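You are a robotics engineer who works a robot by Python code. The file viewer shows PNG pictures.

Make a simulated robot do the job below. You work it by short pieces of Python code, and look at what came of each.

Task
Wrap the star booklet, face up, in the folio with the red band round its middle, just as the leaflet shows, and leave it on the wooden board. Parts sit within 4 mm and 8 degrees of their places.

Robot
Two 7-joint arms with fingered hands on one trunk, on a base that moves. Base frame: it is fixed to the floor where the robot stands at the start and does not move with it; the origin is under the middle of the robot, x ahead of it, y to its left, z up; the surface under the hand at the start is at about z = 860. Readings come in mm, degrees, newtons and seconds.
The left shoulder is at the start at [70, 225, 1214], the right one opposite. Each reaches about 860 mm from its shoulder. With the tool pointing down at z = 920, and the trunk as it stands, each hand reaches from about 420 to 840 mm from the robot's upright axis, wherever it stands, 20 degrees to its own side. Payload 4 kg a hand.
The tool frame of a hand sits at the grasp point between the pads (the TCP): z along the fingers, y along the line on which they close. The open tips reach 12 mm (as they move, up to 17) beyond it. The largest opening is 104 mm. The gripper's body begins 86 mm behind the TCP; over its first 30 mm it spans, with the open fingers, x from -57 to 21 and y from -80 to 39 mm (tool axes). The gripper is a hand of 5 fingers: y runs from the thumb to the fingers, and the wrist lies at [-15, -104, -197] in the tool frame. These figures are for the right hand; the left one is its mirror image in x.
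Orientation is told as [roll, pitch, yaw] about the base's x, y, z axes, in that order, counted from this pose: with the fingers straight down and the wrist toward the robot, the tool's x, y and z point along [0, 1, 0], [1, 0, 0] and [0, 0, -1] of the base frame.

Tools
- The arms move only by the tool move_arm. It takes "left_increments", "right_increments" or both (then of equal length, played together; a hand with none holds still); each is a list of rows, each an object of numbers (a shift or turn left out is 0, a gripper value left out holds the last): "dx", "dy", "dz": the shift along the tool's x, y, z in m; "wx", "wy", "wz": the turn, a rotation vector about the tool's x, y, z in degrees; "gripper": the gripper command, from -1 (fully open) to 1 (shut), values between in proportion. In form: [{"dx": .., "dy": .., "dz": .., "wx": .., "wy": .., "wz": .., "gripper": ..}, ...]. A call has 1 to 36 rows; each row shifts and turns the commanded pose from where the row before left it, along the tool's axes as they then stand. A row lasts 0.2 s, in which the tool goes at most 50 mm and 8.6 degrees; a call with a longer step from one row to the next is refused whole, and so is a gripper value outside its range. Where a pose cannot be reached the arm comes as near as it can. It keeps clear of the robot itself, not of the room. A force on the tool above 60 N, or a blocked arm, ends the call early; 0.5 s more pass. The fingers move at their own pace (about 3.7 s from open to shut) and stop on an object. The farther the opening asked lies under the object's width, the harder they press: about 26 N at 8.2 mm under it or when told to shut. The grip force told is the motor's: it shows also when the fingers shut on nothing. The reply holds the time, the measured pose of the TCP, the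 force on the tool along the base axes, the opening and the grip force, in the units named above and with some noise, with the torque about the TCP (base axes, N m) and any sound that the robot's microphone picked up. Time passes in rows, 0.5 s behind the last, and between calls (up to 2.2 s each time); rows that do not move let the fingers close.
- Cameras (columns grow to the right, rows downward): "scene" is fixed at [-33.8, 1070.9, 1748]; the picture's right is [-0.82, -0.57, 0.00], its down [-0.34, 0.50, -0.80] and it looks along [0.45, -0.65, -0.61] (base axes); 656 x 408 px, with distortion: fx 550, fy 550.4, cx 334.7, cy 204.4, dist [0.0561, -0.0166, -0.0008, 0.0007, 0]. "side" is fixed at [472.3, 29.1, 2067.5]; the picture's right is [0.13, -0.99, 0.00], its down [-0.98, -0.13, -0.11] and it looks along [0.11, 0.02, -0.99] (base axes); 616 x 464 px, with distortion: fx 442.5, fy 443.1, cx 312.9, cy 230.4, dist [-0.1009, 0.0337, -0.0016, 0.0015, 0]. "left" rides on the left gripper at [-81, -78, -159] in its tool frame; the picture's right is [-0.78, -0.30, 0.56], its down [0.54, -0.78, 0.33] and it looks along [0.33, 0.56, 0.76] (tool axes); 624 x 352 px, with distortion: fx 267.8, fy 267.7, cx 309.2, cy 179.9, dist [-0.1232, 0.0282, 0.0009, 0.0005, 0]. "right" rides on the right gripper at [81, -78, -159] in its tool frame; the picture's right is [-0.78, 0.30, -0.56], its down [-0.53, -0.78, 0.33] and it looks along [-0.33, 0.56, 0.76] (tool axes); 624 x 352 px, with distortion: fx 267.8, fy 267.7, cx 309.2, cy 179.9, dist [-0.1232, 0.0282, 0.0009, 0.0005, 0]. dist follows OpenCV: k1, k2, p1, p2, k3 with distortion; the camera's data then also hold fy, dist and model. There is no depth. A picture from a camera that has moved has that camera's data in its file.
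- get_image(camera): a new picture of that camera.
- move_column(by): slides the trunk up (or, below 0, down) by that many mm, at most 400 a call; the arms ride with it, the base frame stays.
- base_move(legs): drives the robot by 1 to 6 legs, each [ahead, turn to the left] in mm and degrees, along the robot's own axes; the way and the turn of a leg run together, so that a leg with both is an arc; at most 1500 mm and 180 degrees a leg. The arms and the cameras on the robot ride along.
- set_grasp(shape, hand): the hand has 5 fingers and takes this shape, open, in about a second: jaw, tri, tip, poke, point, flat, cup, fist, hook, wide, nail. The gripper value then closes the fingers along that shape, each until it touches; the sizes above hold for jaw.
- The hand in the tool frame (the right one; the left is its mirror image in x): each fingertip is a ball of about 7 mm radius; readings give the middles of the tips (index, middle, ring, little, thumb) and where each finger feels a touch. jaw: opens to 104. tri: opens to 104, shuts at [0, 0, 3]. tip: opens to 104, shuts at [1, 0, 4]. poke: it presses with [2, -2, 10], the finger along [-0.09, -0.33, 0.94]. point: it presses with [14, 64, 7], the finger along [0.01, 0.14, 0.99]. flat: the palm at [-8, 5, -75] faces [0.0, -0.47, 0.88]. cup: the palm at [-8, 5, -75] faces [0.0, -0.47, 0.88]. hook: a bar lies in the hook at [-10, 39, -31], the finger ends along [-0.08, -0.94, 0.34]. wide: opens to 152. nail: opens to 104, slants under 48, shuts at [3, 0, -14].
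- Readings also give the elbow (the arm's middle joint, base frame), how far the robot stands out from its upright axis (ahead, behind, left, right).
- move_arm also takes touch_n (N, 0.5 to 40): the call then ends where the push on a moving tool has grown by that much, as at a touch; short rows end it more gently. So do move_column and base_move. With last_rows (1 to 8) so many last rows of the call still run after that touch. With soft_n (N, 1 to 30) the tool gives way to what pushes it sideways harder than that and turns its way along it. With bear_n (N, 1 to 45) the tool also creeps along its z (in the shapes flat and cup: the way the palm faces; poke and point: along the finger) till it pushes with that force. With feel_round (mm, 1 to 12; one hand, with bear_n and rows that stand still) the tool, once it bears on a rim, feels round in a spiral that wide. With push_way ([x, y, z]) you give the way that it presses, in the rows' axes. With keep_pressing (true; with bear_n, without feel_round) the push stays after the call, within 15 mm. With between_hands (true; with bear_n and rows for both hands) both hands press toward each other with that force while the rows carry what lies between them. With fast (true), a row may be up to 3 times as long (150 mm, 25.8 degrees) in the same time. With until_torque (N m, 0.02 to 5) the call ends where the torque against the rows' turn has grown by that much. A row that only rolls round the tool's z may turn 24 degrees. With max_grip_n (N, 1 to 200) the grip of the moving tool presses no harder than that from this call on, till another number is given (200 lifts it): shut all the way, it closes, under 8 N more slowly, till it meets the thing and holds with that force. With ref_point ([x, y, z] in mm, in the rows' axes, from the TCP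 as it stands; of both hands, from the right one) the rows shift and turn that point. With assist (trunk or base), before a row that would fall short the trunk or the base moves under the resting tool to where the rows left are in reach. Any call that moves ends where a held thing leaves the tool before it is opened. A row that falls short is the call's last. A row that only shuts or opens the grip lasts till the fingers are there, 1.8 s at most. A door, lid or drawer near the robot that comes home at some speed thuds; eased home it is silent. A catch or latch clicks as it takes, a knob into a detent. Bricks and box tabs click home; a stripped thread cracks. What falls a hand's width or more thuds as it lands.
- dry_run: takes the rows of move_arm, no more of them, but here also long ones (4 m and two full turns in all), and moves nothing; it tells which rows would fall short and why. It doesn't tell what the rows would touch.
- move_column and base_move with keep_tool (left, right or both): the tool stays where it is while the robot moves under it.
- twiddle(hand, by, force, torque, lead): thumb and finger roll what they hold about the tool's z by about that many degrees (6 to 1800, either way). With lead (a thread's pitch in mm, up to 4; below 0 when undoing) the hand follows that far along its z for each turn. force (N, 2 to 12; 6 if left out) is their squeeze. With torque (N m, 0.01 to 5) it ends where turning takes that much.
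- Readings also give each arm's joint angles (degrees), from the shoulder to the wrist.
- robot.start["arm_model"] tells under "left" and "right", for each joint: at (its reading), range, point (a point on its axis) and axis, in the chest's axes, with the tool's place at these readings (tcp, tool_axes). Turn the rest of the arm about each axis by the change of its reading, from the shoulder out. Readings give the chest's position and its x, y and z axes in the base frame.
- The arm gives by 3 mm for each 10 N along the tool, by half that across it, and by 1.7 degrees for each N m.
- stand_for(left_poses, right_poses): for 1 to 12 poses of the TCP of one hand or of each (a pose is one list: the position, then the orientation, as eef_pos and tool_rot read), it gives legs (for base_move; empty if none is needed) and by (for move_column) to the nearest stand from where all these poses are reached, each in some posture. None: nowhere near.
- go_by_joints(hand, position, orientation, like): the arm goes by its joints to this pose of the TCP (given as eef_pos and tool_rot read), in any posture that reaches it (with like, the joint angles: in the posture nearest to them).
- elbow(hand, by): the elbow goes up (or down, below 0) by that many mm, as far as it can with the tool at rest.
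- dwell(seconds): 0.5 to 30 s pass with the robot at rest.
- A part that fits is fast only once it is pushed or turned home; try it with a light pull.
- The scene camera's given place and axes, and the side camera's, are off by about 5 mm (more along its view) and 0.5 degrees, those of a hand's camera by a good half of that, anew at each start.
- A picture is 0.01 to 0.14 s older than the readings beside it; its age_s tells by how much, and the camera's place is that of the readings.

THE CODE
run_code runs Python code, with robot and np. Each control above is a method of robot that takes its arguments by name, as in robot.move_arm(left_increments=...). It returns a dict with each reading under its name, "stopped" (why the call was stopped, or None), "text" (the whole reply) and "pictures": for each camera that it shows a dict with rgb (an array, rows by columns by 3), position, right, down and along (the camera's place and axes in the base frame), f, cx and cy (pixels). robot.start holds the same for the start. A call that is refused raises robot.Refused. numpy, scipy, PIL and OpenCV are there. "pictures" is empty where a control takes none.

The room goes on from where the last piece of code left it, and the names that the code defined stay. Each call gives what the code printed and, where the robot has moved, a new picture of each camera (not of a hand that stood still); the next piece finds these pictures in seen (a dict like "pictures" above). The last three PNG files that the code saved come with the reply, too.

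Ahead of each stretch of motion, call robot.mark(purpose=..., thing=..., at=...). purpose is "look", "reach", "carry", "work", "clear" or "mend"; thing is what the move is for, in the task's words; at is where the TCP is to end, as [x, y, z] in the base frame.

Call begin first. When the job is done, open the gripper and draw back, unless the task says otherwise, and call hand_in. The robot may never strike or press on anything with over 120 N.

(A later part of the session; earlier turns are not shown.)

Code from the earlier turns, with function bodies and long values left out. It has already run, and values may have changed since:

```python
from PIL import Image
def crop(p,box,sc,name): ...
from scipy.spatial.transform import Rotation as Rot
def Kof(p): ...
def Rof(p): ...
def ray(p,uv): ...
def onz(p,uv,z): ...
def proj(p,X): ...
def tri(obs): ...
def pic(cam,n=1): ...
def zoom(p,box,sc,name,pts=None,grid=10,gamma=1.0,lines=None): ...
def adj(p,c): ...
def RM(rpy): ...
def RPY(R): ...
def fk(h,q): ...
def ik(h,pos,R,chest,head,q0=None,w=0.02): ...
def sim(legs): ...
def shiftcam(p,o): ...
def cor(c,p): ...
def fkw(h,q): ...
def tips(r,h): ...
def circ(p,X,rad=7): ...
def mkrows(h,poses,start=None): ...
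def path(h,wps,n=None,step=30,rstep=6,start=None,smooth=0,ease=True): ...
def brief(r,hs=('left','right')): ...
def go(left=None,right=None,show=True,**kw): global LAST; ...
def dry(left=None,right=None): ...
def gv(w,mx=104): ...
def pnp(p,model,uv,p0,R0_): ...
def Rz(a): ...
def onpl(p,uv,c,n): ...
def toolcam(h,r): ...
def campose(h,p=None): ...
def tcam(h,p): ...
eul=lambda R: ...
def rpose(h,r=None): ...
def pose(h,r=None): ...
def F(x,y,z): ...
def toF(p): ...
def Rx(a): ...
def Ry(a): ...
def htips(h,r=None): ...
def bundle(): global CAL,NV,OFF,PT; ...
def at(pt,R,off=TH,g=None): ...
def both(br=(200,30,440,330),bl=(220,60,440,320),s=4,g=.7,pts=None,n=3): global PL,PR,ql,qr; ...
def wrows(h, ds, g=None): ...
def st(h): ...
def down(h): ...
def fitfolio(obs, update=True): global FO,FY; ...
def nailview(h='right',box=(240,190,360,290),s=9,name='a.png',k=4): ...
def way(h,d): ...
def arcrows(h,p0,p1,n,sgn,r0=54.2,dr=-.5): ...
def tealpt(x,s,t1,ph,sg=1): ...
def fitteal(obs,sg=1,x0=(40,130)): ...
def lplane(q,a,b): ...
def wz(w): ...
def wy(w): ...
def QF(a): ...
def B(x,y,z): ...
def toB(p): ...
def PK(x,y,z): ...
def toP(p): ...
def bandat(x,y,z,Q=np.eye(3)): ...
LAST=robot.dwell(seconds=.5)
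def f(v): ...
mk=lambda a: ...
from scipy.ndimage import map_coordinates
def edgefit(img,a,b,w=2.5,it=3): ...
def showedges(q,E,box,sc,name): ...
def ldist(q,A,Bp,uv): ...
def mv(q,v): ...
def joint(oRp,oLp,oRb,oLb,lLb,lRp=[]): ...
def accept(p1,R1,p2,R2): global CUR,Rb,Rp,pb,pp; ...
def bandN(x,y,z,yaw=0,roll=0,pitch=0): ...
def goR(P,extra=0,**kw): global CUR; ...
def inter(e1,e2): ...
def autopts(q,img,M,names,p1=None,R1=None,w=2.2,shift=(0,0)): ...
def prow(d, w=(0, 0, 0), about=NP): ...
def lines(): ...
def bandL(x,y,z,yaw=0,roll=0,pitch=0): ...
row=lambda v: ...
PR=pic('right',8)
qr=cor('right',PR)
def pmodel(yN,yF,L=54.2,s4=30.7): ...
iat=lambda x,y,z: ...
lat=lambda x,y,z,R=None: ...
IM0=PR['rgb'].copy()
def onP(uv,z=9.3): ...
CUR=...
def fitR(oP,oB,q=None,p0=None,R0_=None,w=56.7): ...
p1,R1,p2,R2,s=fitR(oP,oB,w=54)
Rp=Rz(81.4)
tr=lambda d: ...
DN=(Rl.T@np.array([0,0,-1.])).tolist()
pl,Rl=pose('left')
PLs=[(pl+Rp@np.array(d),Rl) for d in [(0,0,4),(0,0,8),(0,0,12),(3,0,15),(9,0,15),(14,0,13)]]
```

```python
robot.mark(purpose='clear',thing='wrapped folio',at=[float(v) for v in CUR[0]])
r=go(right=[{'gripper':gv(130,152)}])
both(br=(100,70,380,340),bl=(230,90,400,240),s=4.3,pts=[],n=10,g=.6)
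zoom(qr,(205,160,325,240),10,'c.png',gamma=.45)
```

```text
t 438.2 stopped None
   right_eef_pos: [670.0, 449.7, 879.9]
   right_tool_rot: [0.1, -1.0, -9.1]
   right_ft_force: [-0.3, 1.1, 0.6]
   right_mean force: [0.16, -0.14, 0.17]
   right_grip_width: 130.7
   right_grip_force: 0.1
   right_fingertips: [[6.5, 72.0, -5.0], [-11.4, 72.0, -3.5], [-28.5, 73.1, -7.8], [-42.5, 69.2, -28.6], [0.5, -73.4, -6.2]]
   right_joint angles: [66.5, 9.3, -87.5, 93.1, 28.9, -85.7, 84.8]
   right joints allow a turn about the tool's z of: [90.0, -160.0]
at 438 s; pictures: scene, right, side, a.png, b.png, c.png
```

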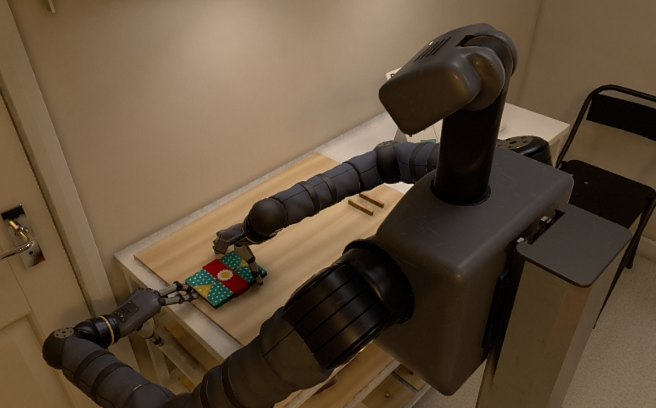

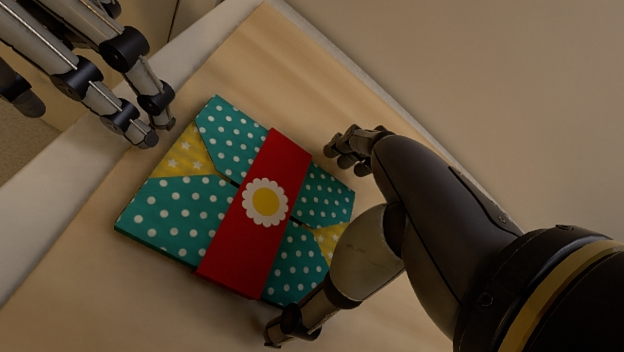

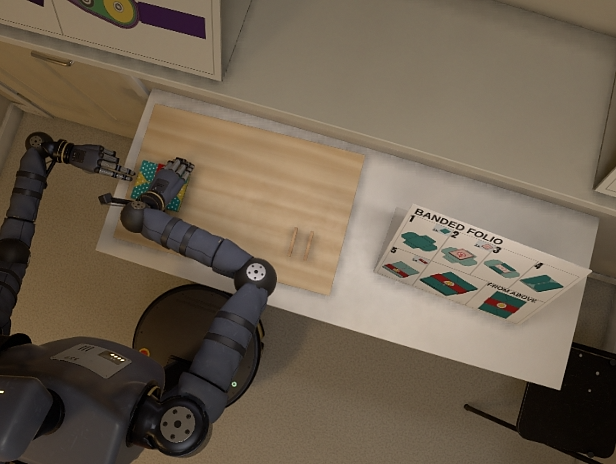

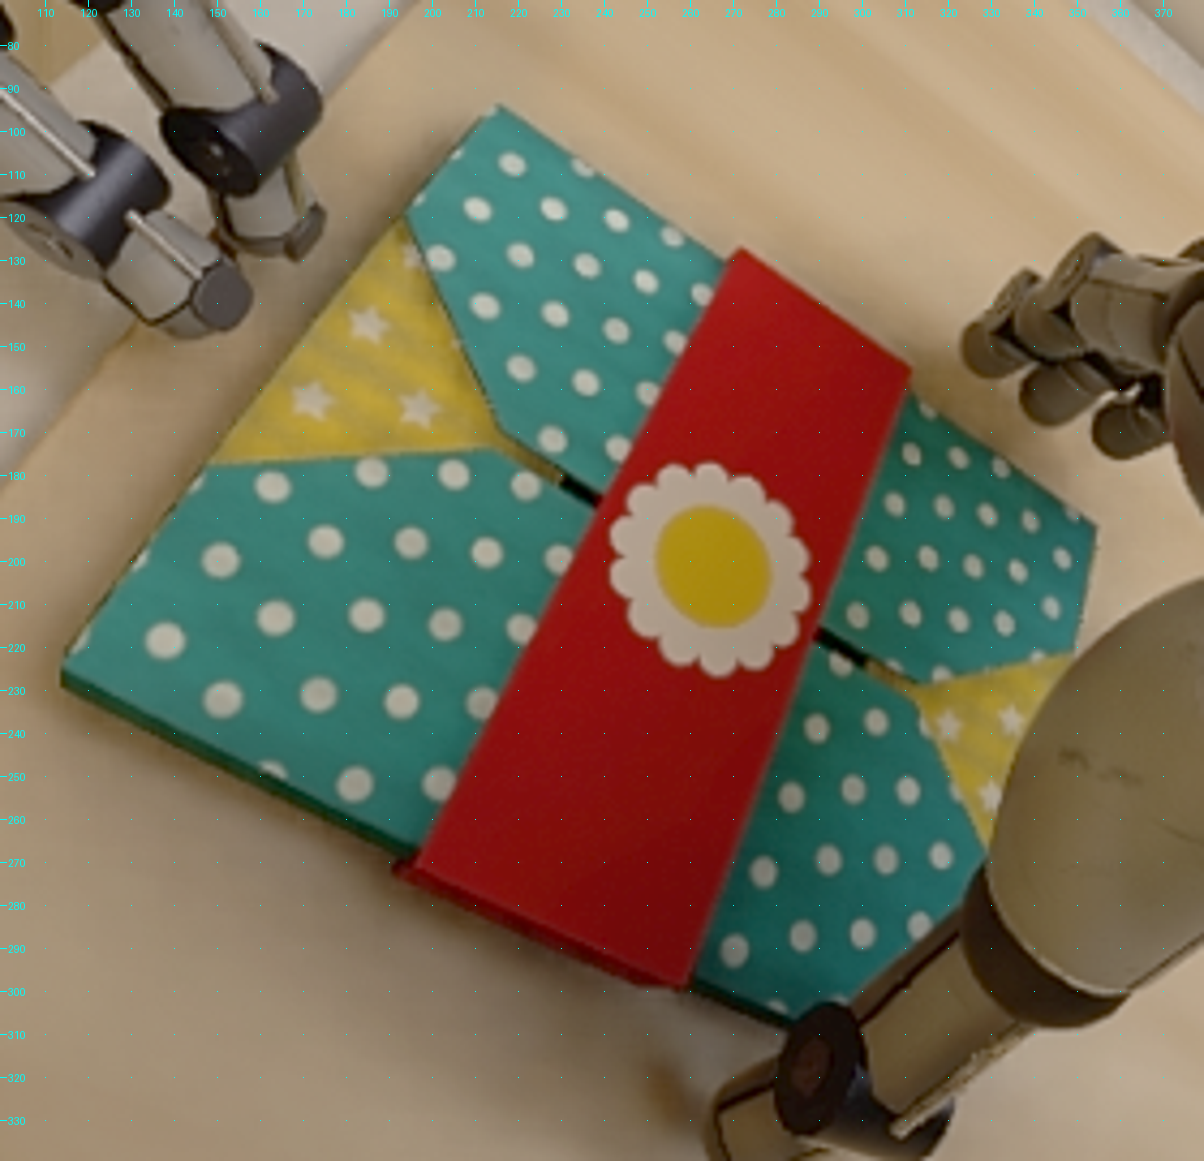

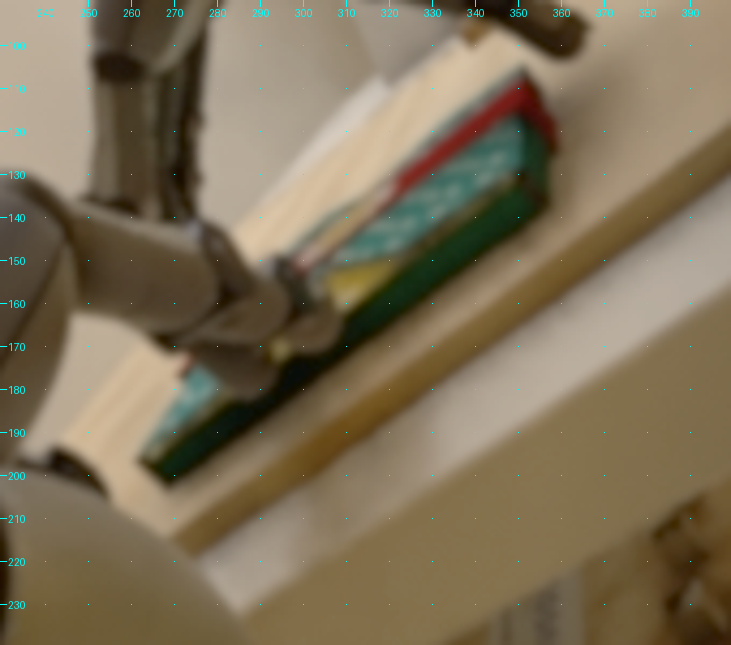

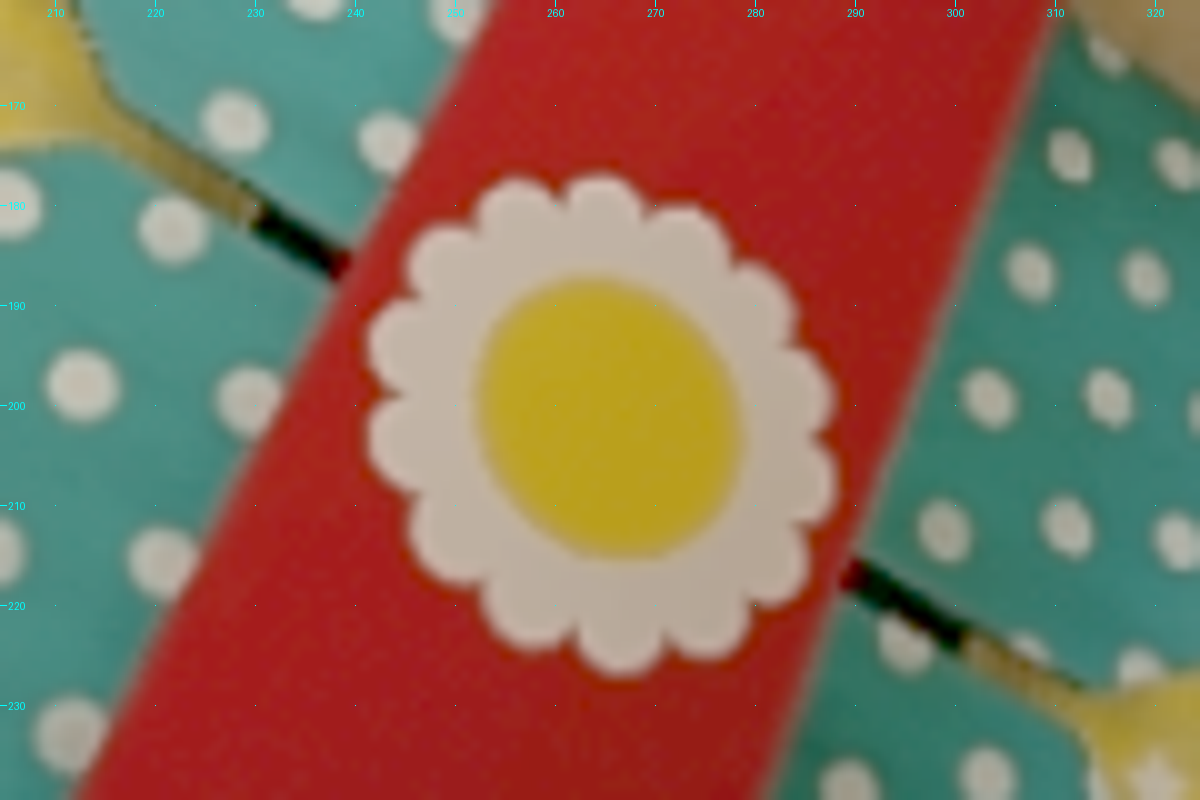

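```python
oP=dict(oNL=(114.3,222.7),bNL=(113.3,228.7),n1=(147.5,177.3),n2=(214,173.3),f2=(215.7,169),f1=(193.7,118.7),oFL=(215.3,93.3),oFR=(354.7,191.7),f4=(349.3,220.7),f3=(313.5,228),n3=(312,231.5))
oB=dict(fFt=(271.7,126.7),bFt=(311.3,155),fNt=(196,269.7),fNb=(190.5,272.3),bNt=(259,299.3),seal=(265.3,201.2))
p1,R1,p2,R2,s=fitR(oP,oB,w=55.3)
for nm,uv,z in [('yel L',(170,147.5),9.8),('L tip',(230.2,181.3),10),('R tip',(301,223.5),10)]: print(nm,onP(uv,z))
def avg(cam,n):
    A=[robot.get_image(camera=cam)['pictures'][cam]['rgb'].astype(float) for _ in range(n)];return np.mean(A,0)
A=avg('right',30)
def seam(A,q,xs,y=0,z=11.3):
    uv=proj(q,[p1+R1@[x,y,z] for x in xs]);o=[]
    for x,(u,v) in zip(xs,uv):
        vs=v+np.linspace(-2,2,17);V=np.stack([map_coordinates(A[...,c],[vs,np.full(17,u)],order=1) for c in range(3)],-1);k=V[:,1].argmin()
        print('%.1f'%x,'(%.1f,%.1f)'%(u,vs[k]),V[k].round(1),'booklet xy',onP((u,vs[k]),8.3)[:2])
seam(A,qr,np.arange(31,20,-1.));seam(A,qr,np.arange(-17,-31,-1.))
```

```text
max res 1.5 pkg [672.85 486.5  871.06] [ 0.38  0.29 81.25] moved [-0.14  1.46 -1.61] 
 band [ 1.98 -0.74 -1.88  0.11 -0.12  0.18] yN,yF,L,s4 [ 54.12 -56.34  53.71  30.01]
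yel L [70.55  0.22  9.8 ]
L tip [28.27 -1.58 10.  ]
R tip [-30.13  -1.81  10.  ]
31.0 (226.1,179.0) [43.9 33.7  6.4] booklet xy [31.12 -2.36]
30.0 (227.5,179.8) [42.  33.6  7.4] booklet xy [30.1  -2.36]
29.0 (228.8,179.9) [46.6 37.7 13. ] booklet xy [29.32 -2.84]
28.0 (230.2,182.0) [5.4 7.9 0.4] booklet xy [27.9  -2.05]
27.0 (231.5,182.0) [0.  0.3 0. ] booklet xy [27.12 -2.53]
26.0 (232.8,182.3) [0.  0.7 0. ] booklet xy [26.26 -2.85]
25.0 (234.1,183.1) [0.  0.6 0. ] booklet xy [25.24 -2.85]
24.0 (235.5,184.2) [0.  0.5 0. ] booklet xy [24.14 -2.69]
23.0 (236.8,185.0) [0.6 0.3 0. ] booklet xy [23.12 -2.69]
22.0 (238.1,186.0) [12.5  0.   0. ] booklet xy [22.02 -2.54]
21.0 (239.4,186.3) [57.5  4.4  3.4] booklet xy [21.15 -2.86]
-17.0 (286.3,217.9) [69.   3.5  0.7] booklet xy [-18.61  -0.55]
-18.0 (287.5,215.1) [73.8  3.6  1.9] booklet xy [-18.67  -2.95]
-19.0 (288.6,217.1) [51.1  3.1  2.1] booklet xy [-20.03  -2.09]
-20.0 (289.8,218.0) [12.2  0.1  0. ] booklet xy [-21.12  -1.92]
-21.0 (290.9,217.2) [2.3 0.  0. ] booklet xy [-21.74  -2.96]
-22.0 (292.1,218.1) [0.  0.9 0. ] booklet xy [-22.82  -2.79]
-23.0 (293.2,219.0) [0.  0.7 0. ] booklet xy [-23.91  -2.62]
-24.0 (294.4,219.9) [0.  0.3 0. ] booklet xy [-25.    -2.45]
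-25.0 (295.5,220.1) [0.1 0.3 0. ] booklet xy [-25.89  -2.8 ]
-26.0 (296.6,221.0) [0.1 0.1 0. ] booklet xy [-26.97  -2.62]
-27.0 (297.7,221.9) [0.3 0.1 0. ] booklet xy [-28.06  -2.45]
-28.0 (298.9,222.9) [0.2 0.4 0. ] booklet xy [-29.15  -2.28]
-29.0 (300.0,223.0) [0.1 0.2 0. ] booklet xy [-30.04  -2.63]
-30.0 (301.1,223.2) [10.2  8.7  0.9] booklet xy [-30.93  -2.99]
at 438 s; pictures: none, as the robot has not moved
```

```python
for u in range(275,296):
    v=98.5+(u-275)*.86;c=IM0[int(v)-1:int(v)+3,u];print(u,c.tolist())
print(IM0[135,310],IM0[100,290],A[155,180].round(),A[195,225].round(),A[240,328].round(),A[245,295].round())
# candidate poses: camera over the seam
cam0=np.array([81,-78,-159.])
def vcam(p,R):
    q=dict(PR);pr,Rr_=campose('right',PR);Q=R@Rr_.T
    q['position']=p+Q@(np.array(PR['position'])-pr)
    for k in ('right','down','along'): q[k]=Q@np.array(PR[k])
    return q
pp=p1;Rp=Rz(81.25)
tips=np.array(LAST['right_fingertips'])
for th,ph,yw in [(0,0,0),(20,0,0),(30,0,0),(40,0,0),(30,0,25),(40,0,25),(50,0,25),(40,-10,25)]:
    R=Rp@Rz(yw)@Ry(th)@Rx(ph)@Rp.T@RM([0,0,-8.75])
    zt=879+14-(tips@R.T)[:,2].min();h=zt+(R@cam0)[2]-880
    c=PK(-23+h*.45,5,0);p=c-R@cam0;p[2]=zt;q=vcam(p,R)
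    a=proj(q,[PK(-23,0,11),PK(-23,2.7,11),PK(25,0,11)])
    print(th,ph,yw,'h',round(h),'tcp',toP(p).round(),a[0].round(),a[2].round(),'px',np.linalg.norm(a[0]-a[1]).round(1),robot.dry_run(right_increments=mkrows('right',[(p,R)]))['text'][:60].replace('\n',' '))
```

```text
275 [[70, 15, 11], [58, 17, 11], [51, 26, 18], [39, 32, 23]]
276 [[31, 18, 11], [46, 35, 26], [43, 36, 26], [36, 38, 28]]
277 [[35, 33, 25], [47, 38, 29], [47, 37, 28], [41, 39, 30]]
278 [[36, 29, 22], [40, 24, 17], [31, 13, 8], [30, 18, 12]]
279 [[14, 16, 11], [23, 8, 4], [29, 4, 2], [28, 4, 0]]
280 [[15, 10, 8], [27, 5, 4], [32, 3, 1], [30, 5, 2]]
281 [[20, 10, 8], [29, 4, 3], [30, 2, 0], [31, 8, 3]]
282 [[23, 9, 7], [31, 5, 3], [30, 4, 1], [29, 12, 7]]
283 [[22, 6, 4], [31, 8, 5], [33, 13, 8], [25, 18, 10]]
284 [[27, 14, 9], [43, 25, 18], [36, 23, 15], [24, 23, 15]]
285 [[37, 27, 20], [44, 30, 21], [33, 23, 13], [28, 30, 21]]
286 [[26, 29, 22], [37, 28, 19], [46, 33, 23], [34, 25, 13]]
287 [[28, 29, 20], [43, 33, 21], [44, 31, 13], [47, 40, 14]]
288 [[31, 30, 15], [55, 43, 18], [79, 64, 27], [88, 78, 35]]
289 [[57, 50, 22], [92, 76, 34], [89, 72, 21], [94, 83, 32]]
290 [[66, 55, 17], [84, 67, 18], [93, 75, 21], [94, 85, 35]]
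291 [[68, 57, 17], [89, 72, 22], [93, 76, 22], [89, 82, 33]]
292 [[77, 67, 27], [97, 79, 29], [97, 81, 28], [89, 85, 38]]
293 [[32, 36, 8], [83, 73, 31], [90, 73, 22], [85, 71, 19]]
294 [[43, 46, 15], [86, 74, 30], [95, 78, 25], [93, 80, 26]]
295 [[49, 49, 14], [97, 83, 33], [106, 87, 29], [106, 91, 32]]
[108  86  21] [32 93 85] [124.  98.  31.] [18. 68. 58.] [115.  90.  21.] [ 7. 45. 35.]
0 0 0 h 168 tcp [-28. -73.  18.] [256. 332.] [182. 301.] px 4.9 every row is in reach right fingertips at the last pose, as 
20 0 0 h 132 tcp [-94. -73.  19.] [159. 288.] [ 52. 234.] px 6.5 every row is in reach right fingertips at the last pose, as 
30 0 0 h 109 tcp [-124.  -73.   21.] [108. 261.] [-66. 175.] px 8.4 every row is in reach right fingertips at the last pose, as 
40 0 0 h 83 tcp [-150.  -73.   22.] [ 56. 228.] [-1707.  -299.] px 12.3 every row is in reach right fingertips at the last pose, as 
30 0 25 h 109 tcp [ -77. -129.   21.] [ 60. 318.] [-57. 183.] px 11.8 every row is in reach right fingertips at the last pose, as 
40 0 25 h 83 tcp [-102. -135.   22.] [ -9. 289.] [-651.  -69.] px 22.5 every row is in reach right fingertips at the last pose, as 
50 0 25 h 55 tcp [-123. -139.   24.] [-103.  252.] [-851096. -601512.] px 71.8 every row is in reach right fingertips at the last pose, as 
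40 -10 25 h 76 tcp [ -84. -155.   27.] [-140.  393.] [-2607.  -407.] px 88.3 every row is in reach right fingertips at the last pose, as
at 438 s; pictures: scene, side
```

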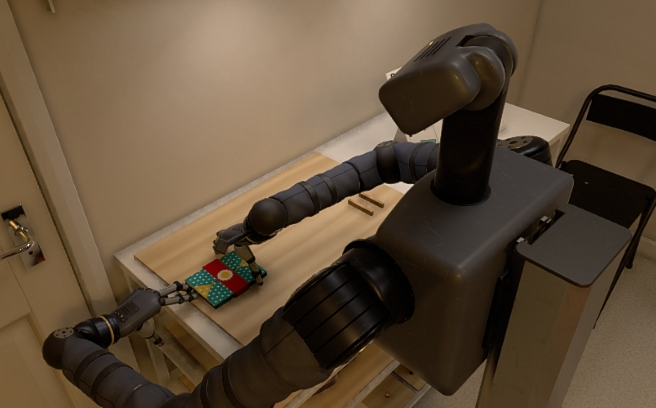

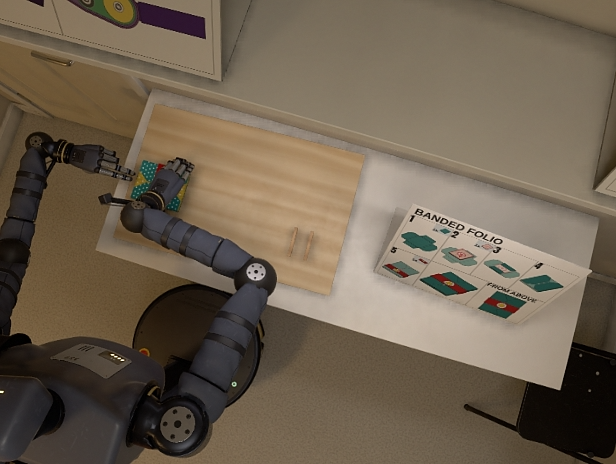

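```python
CUR=campose('right',PR);CL=pose('left');c0=toP(CUR[0])
R=Rp@Rz(-38)@Ry(15)@Rp.T@RM([0,0,-8.75]);p=PK(-135,66,24)
q=vcam(p,R);a=proj(q,[PK(-23,0,11),PK(-23,2.7,11),PK(25,0,11)]);print(a,toP(q['position']),toP(p+tips@R.T))
P=path('right',[(PK(c0[0]-3,c0[1],27),CUR[1]),(p,R)],step=16,rstep=4.5,smooth=.5,start=CUR)
print('min tip z over pkg',min([t[2] for x in P[2:] for t in toP(x[0]+tips@x[1].T) if abs(t[1])<66 and t[0]>-80]+[99]))
Rl2=Rot.from_rotvec(Rp@np.radians([0,-14,0])).as_matrix()@CL[1]
PLs=path('left',[(CL[0]+Rp@np.array([14,0,20]),CL[1]),(CL[0]+Rp@np.array([40,45,115]),Rl2)],n=len(P),smooth=.4,start=CL)
rl=mkrows('left',PLs,start=CL);rr=mkrows('right',P,start=CUR)
d=robot.dry_run(left_increments=rl,right_increments=rr)['text'];print(d[:260])
if d.startswith('every row'):
    robot.mark(purpose='clear',thing='wrapped folio',at=[float(v) for v in p])
    r=go(left=rl,right=rr);CUR=P[-1][:2];CL=PLs[-1][:2]
    PR=pic('right',20);qr=cor('right',PR);u,v=proj(qr,[PK(0,0,11)])[0].astype(int)
    zoom(qr,(max(0,u-150),max(0,v-150),u+150,min(352,v+150)),4,'a.png',gamma=.6);zoom(qr,(u-65,v-55,u+65,v+55),9,'b.png',gamma=.4)
```

```text
[[117.79 126.02]
 [117.85 131.2 ]
 [-24.8  109.85]] [  7.61  54.07 156.32] [[-173.36    4.6    27.15]
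 [-187.29   15.48   30.33]
 [-200.11   24.1    38.91]
 [-204.12   32.19   62.63]
 [ -88.17  122.55   29.86]]
min tip z over pkg 30.739713014850054
every row is in reach
left fingertips at the last pose, as now bent (base frame): [[639.0, 612.0, 989.0], [656.0, 608.0, 989.0], [682.0, 690.0, 1015.0], [695.0, 692.0, 1021.0], [663.0, 716.0, 941.0]]
right fingertips at the last pose, as now bent (base frame):
t 440.9 stopped None
   left_eef_pos: [655.1, 663.5, 968.5]
   left_tool_rot: [2.7, -25.2, -98.0]
   left_ft_force: [-0.3, -0.3, -0.1]
   left_grip_width: 99.2
   left_grip_force: 0.1
   left_fingertips: [[-8.8, 57.7, 2.4], [8.0, 59.2, 3.7], [24.9, -6.7, -54.6], [36.6, -7.6, -61.4], [-0.6, -59.1, 2.0]]
   left_joint angles: [25.9, 42.9, -4.9, 88.0, 106.0, -94.8, -71.4]
   right_eef_pos: [586.1, 364.1, 895.6]
   right_tool_rot: [-15.3, 0.0, -46.7]
   right_ft_force: [0.3, -0.4, -0.9]
   right_grip_width: 130.2
   right_grip_force: 0.1
   right_fingertips: [[5.7, 71.5, -5.0], [-11.4, 72.0, -3.5], [-28.5, 73.1, -7.8], [-42.5, 69.2, -28.6], [0.0, -71.9, -5.6]]
   right_joint angles: [77.1, 7.6, -98.2, 96.6, 53.9, -115.2, 119.9]
   left joints allow a turn about the tool's z of: [110.0, -220.0]
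   right joints allow a turn about the tool's z of: [70.0, -270.0]
at 441 s; pictures: scene, right, left, side, a.png, b.png
```

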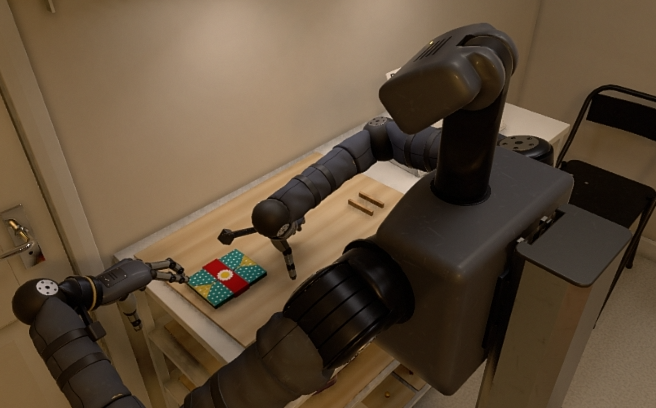

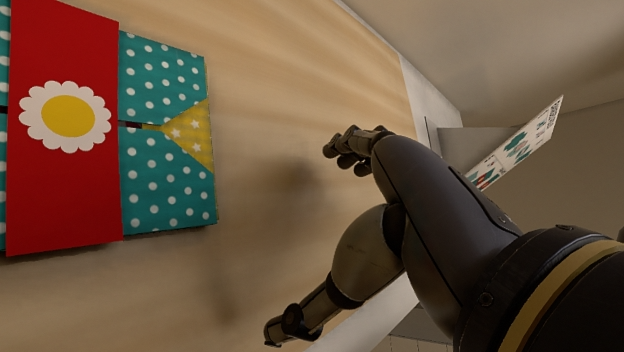

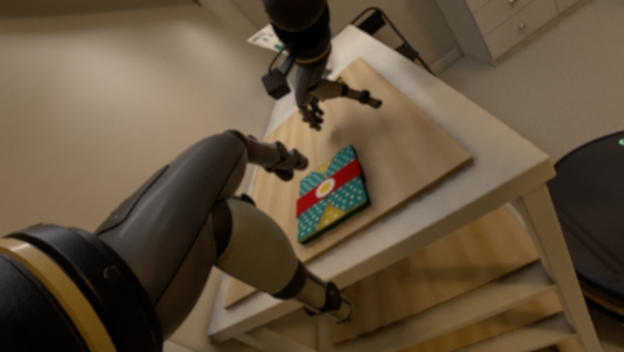

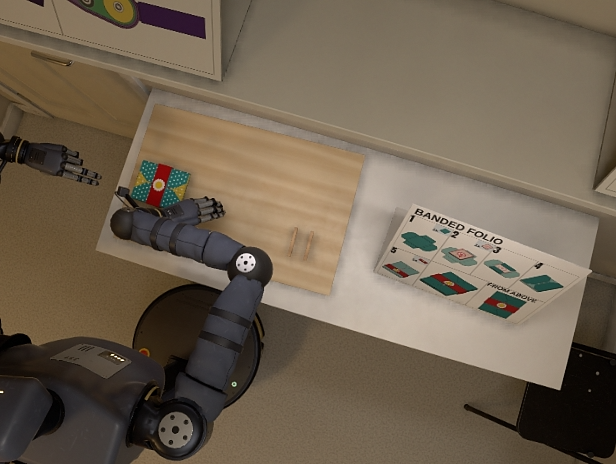

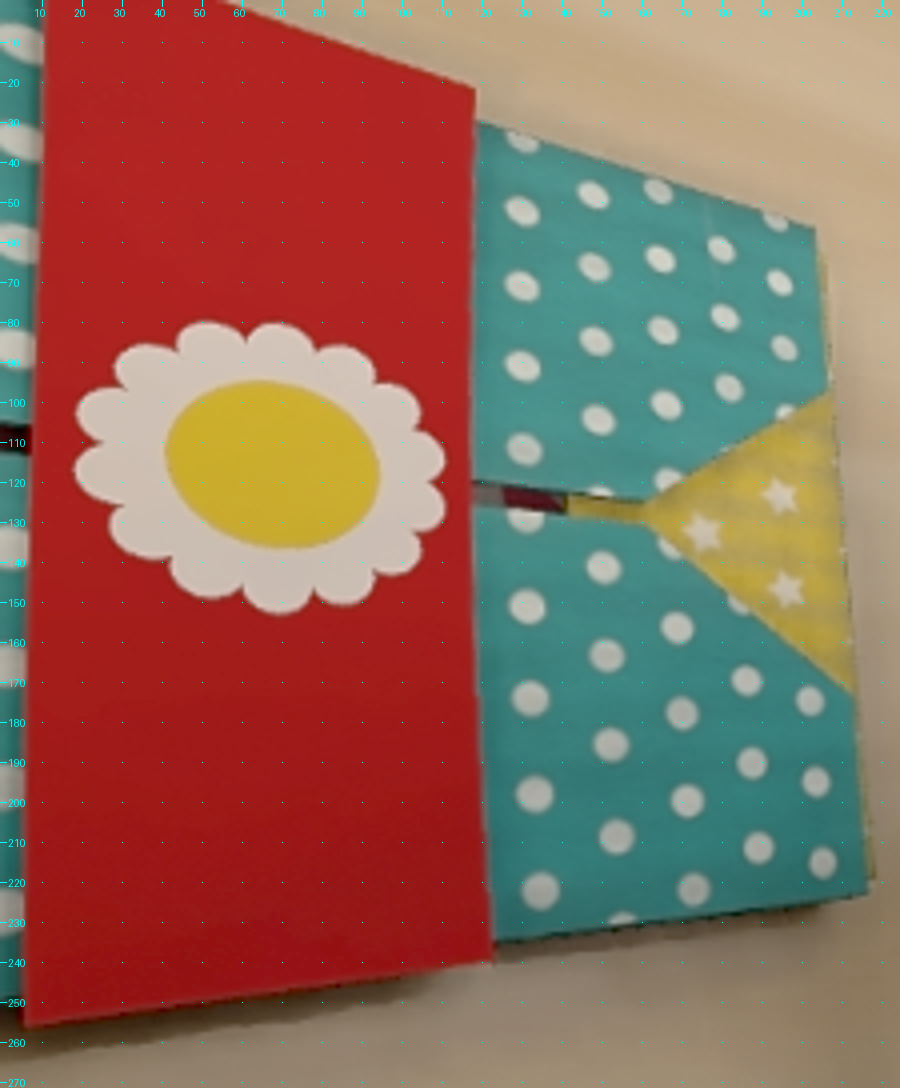

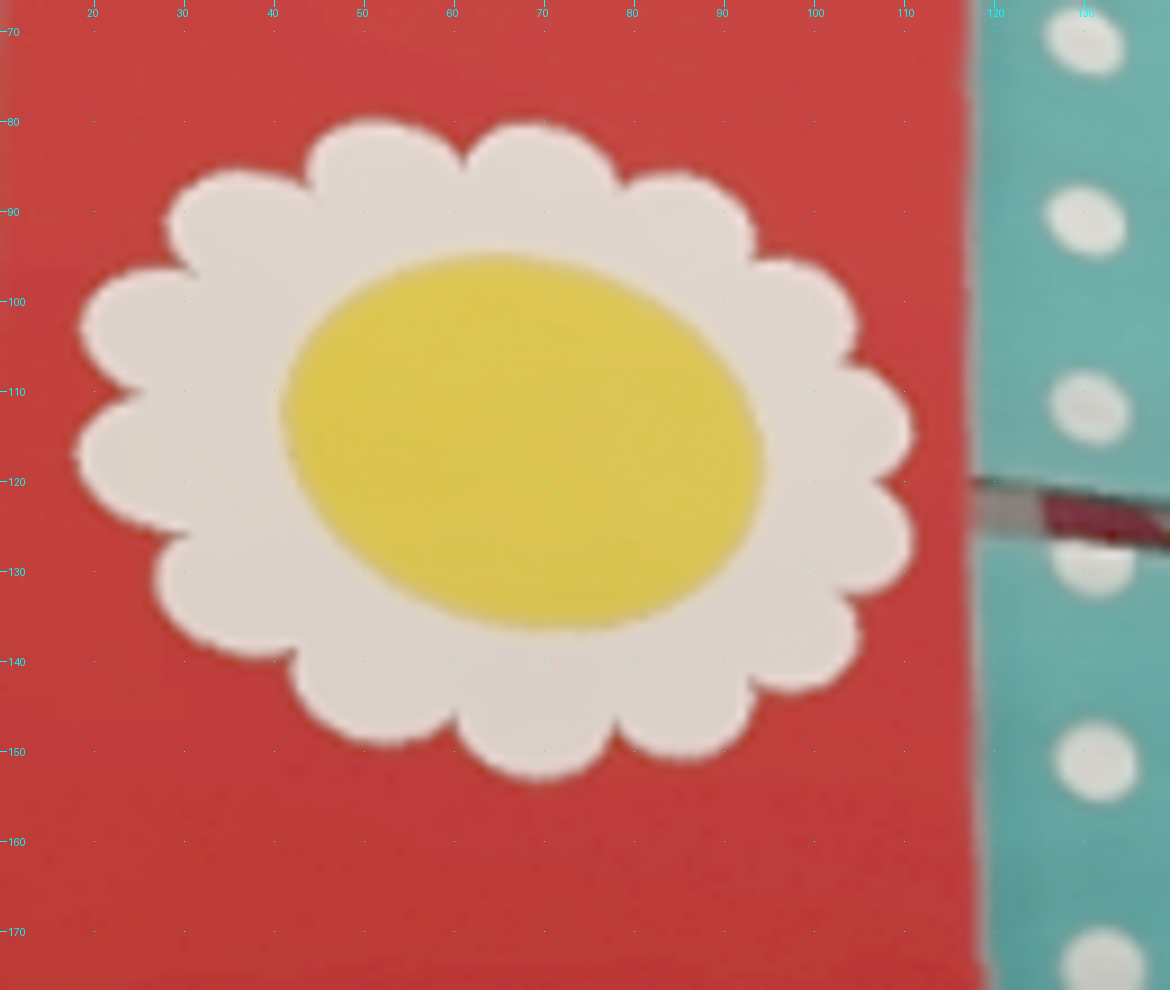

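```python
oP=dict(oFR=(203,56),f4=(206,98),f3=(160.5,124.5),n3=(160.7,130.3),n4=(212,172.5),oNR=(216.5,222.5))
oB=dict(bFt=(118.3,21.3),fNt=(5.5,256),bNt=(122.7,239.8),seal=(68.8,115.8))
p1,R1,p2,R2,s=fitR(oP,oB,w=55.3)
for nm,uv,z in [('ring in R',(125.5,124),8.3),('R tip',(141.3,125.5),10),('yel R',(210.3,135),9.8)]: print(nm,onP(uv,z))
zoom(qr,(108,110,168,140),18,'a.png',gamma=.45)
qs=cor('side',pic('side',6));zoom(qs,(105,135,215,225),10,'b.png',grid=0)
S0=robot.start['pictures']['side']['rgb'];Image.fromarray(np.vstack([S0[60:420],qs['rgb'][60:420]])).resize((1232,1440),Image.BICUBIC).save('c.png')
```

```text
max res 0.8 pkg [674.87 486.91 872.26] [-0.01 -1.16 81.29] moved [ 0.71 -1.93  1.2 ] 
 band [ 2.34  0.3  -2.04 -0.05  0.09  0.19] yN,yF,L,s4 [ 55.46 -55.76  53.94  30.82]
ring in R [-22.82  -0.93   8.3 ]
R tip [-30.25  -0.53  10.  ]
yel R [-72.01  -0.18   9.8 ]
at 441 s; pictures: a.png, b.png, c.png
```

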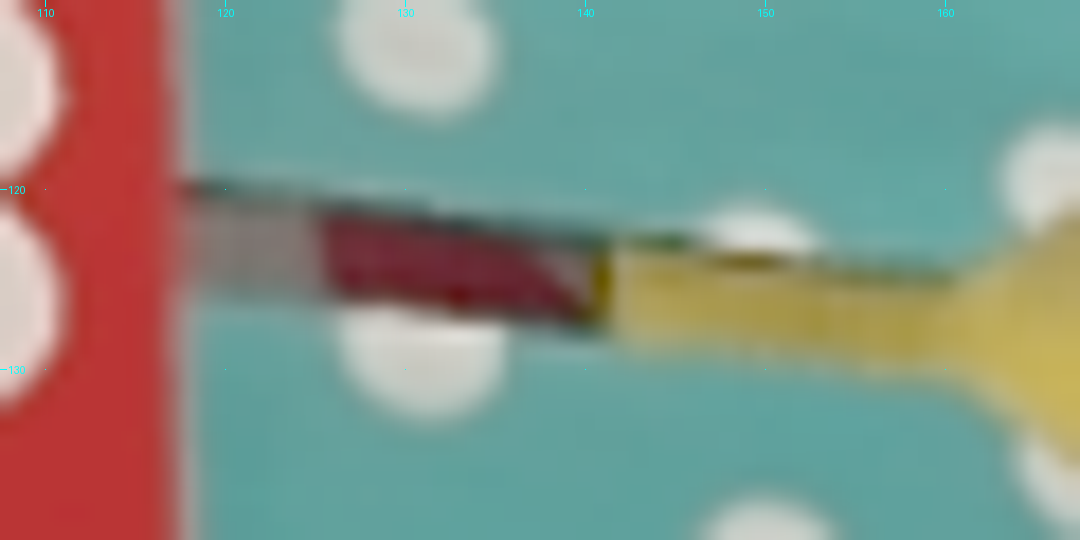

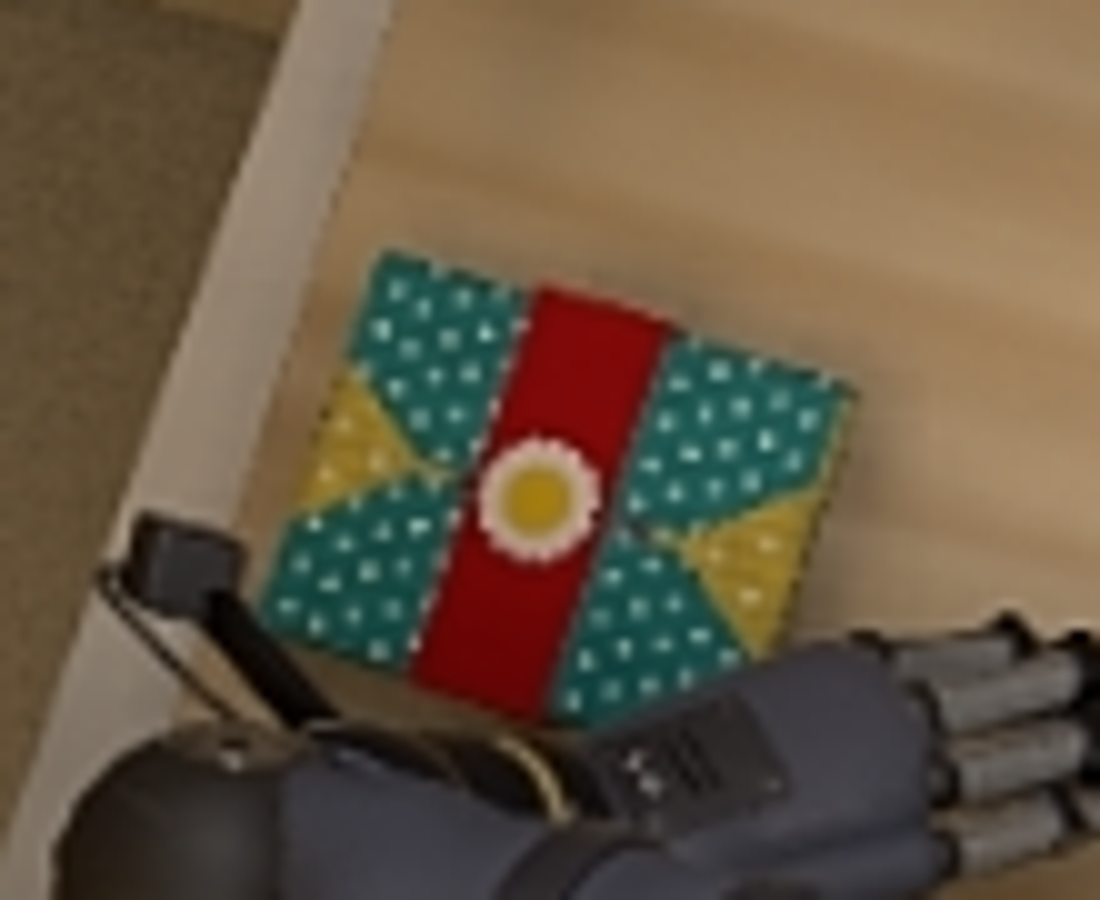

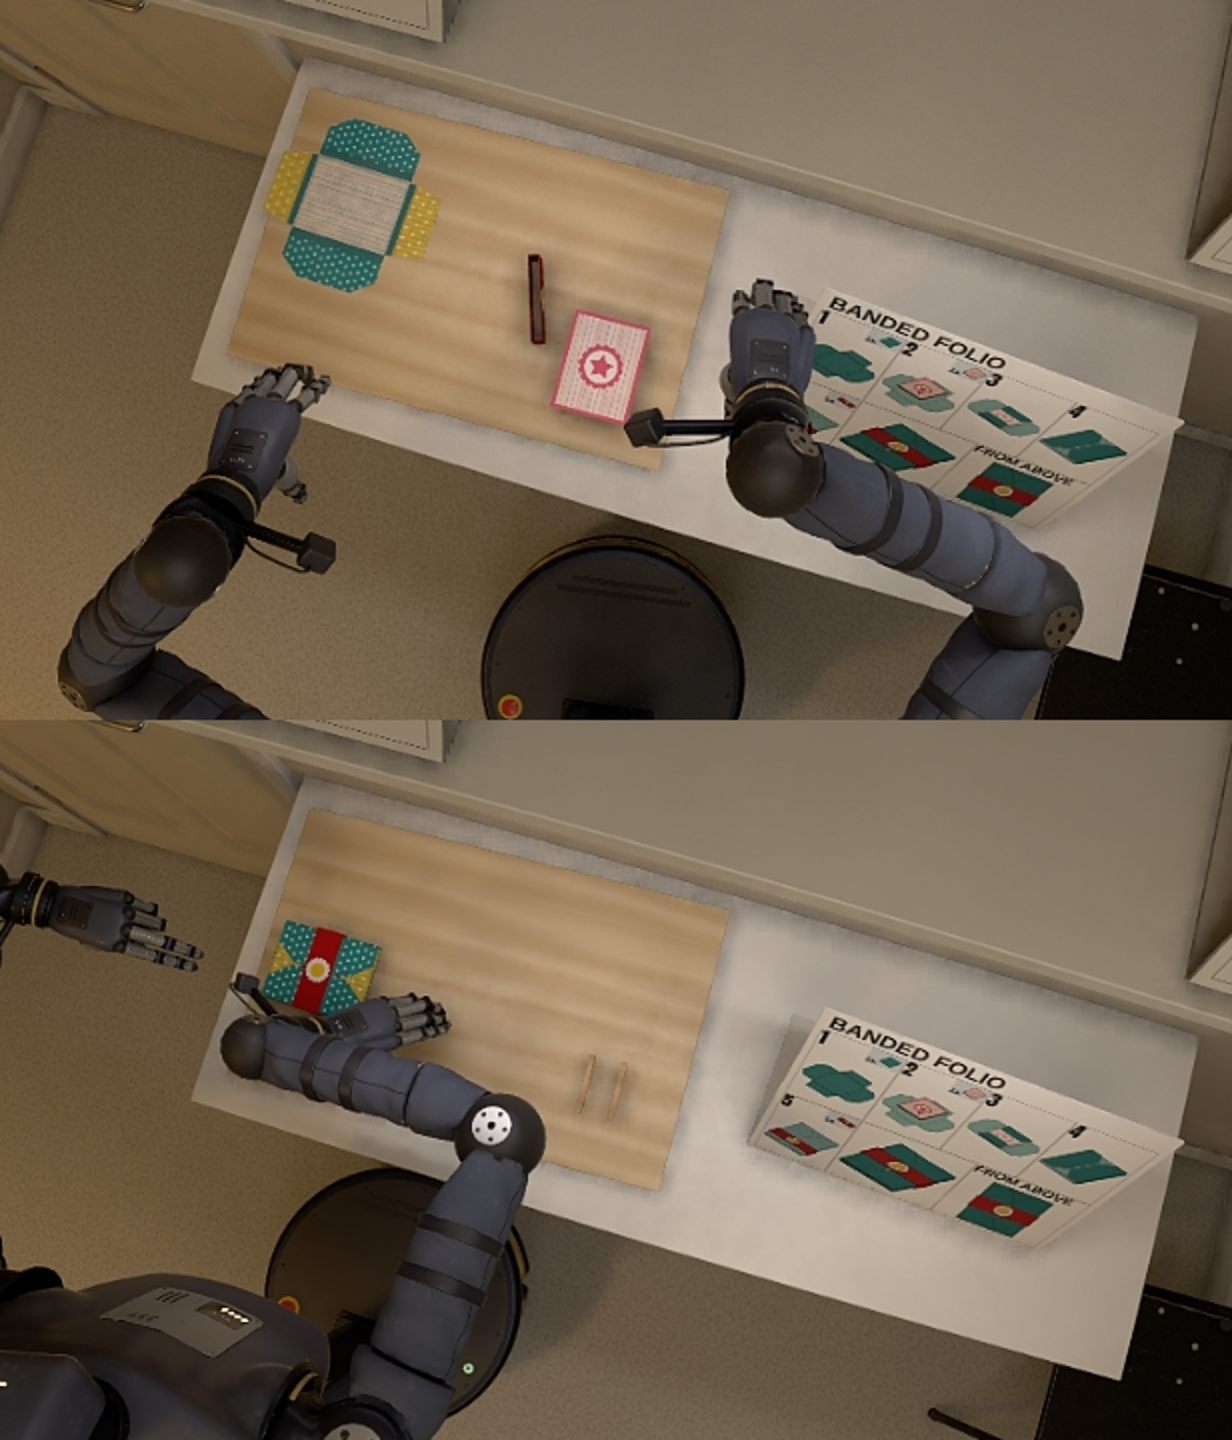

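```python
P=path('right',[(CUR[0]+np.array([-8,-12,45]),CUR[1]),(np.array([565,300,1010.]),RM([-5,0,-25]))],step=22,smooth=.6,start=CUR)
robot.mark(purpose='clear',thing='wrapped folio',at=[565,300,1010])
r=goR(P)
qs=cor('side',pic('side',6));zoom(qs,(105,135,215,225),9,'a.png',grid=0)
zoom(pic('scene',5),(160,220,300,330),7,'b.png',grid=0,gamma=.8)
```

```text
t 442.9 stopped None
   right_eef_pos: [562.9, 301.2, 1010.3]
   right_tool_rot: [-5.1, 0.1, -24.7]
   right_ft_force: [-0.4, 0.4, -0.5]
   right_grip_width: 130.2
   right_grip_force: 0.1
   right_fingertips: [[5.7, 71.5, -5.0], [-11.4, 72.0, -3.5], [-28.5, 73.1, -7.8], [-42.5, 69.2, -28.6], [0.0, -71.9, -5.6]]
   right_joint angles: [102.2, 30.2, -103.2, 126.9, 61.6, -96.3, 110.6]
   right joints allow a turn about the tool's z of: [70.0, -260.0]
at 443 s; pictures: scene, right, side, a.png, b.png
```

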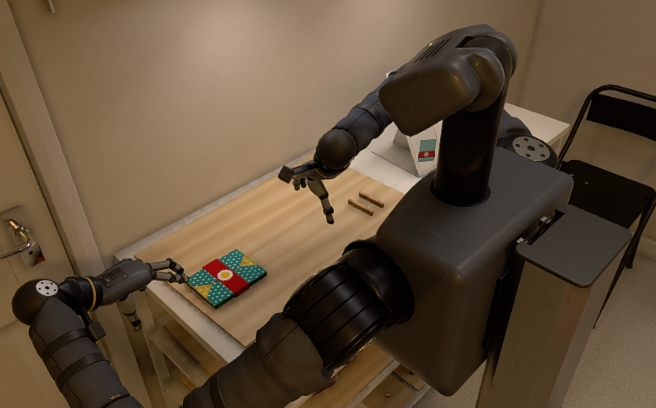

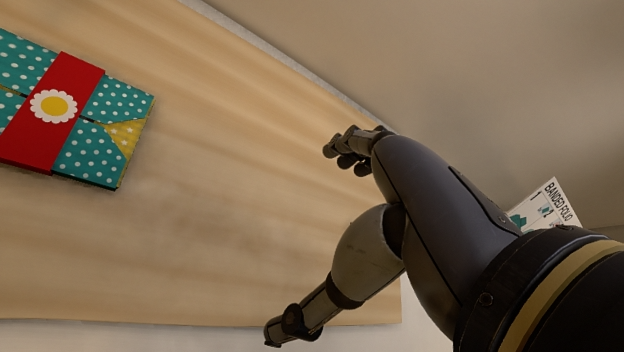

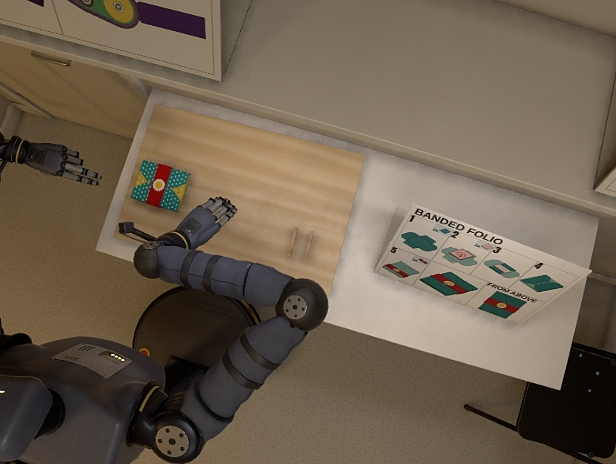

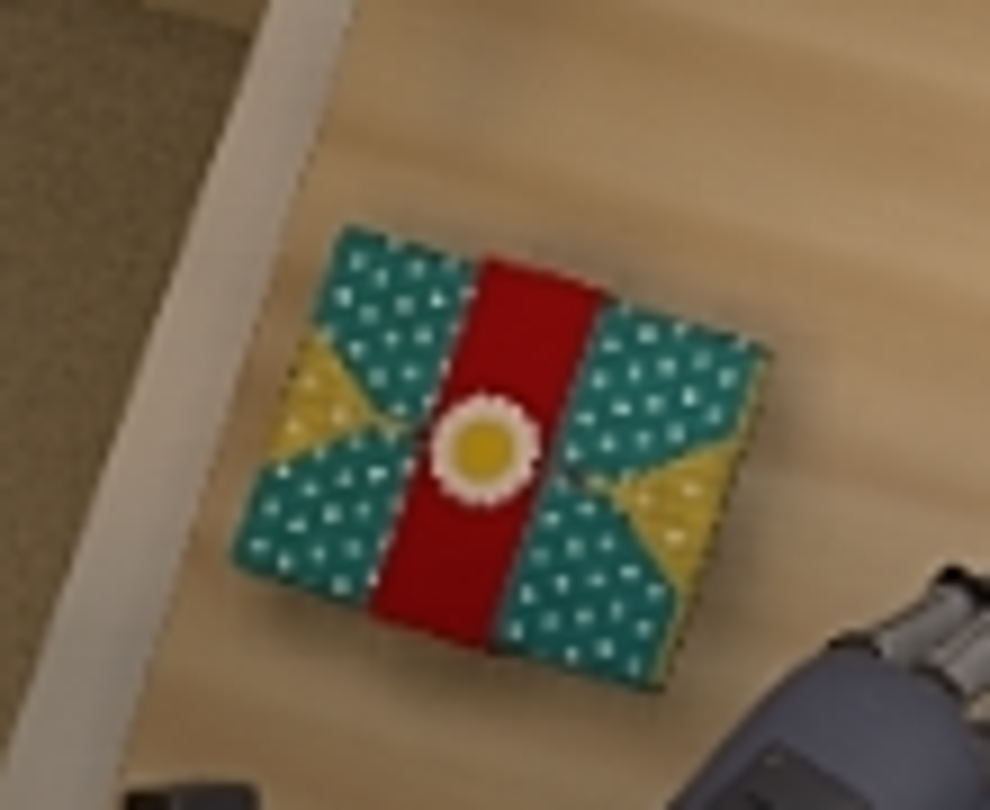

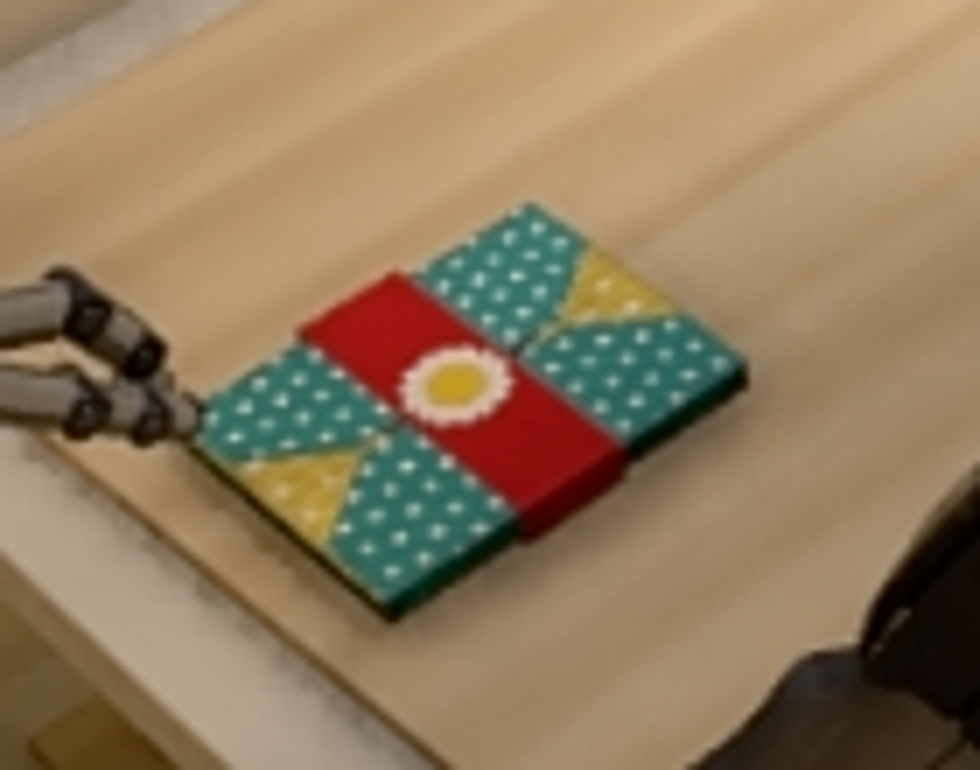

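Request:
hand_in()

```text
Handed in.
```

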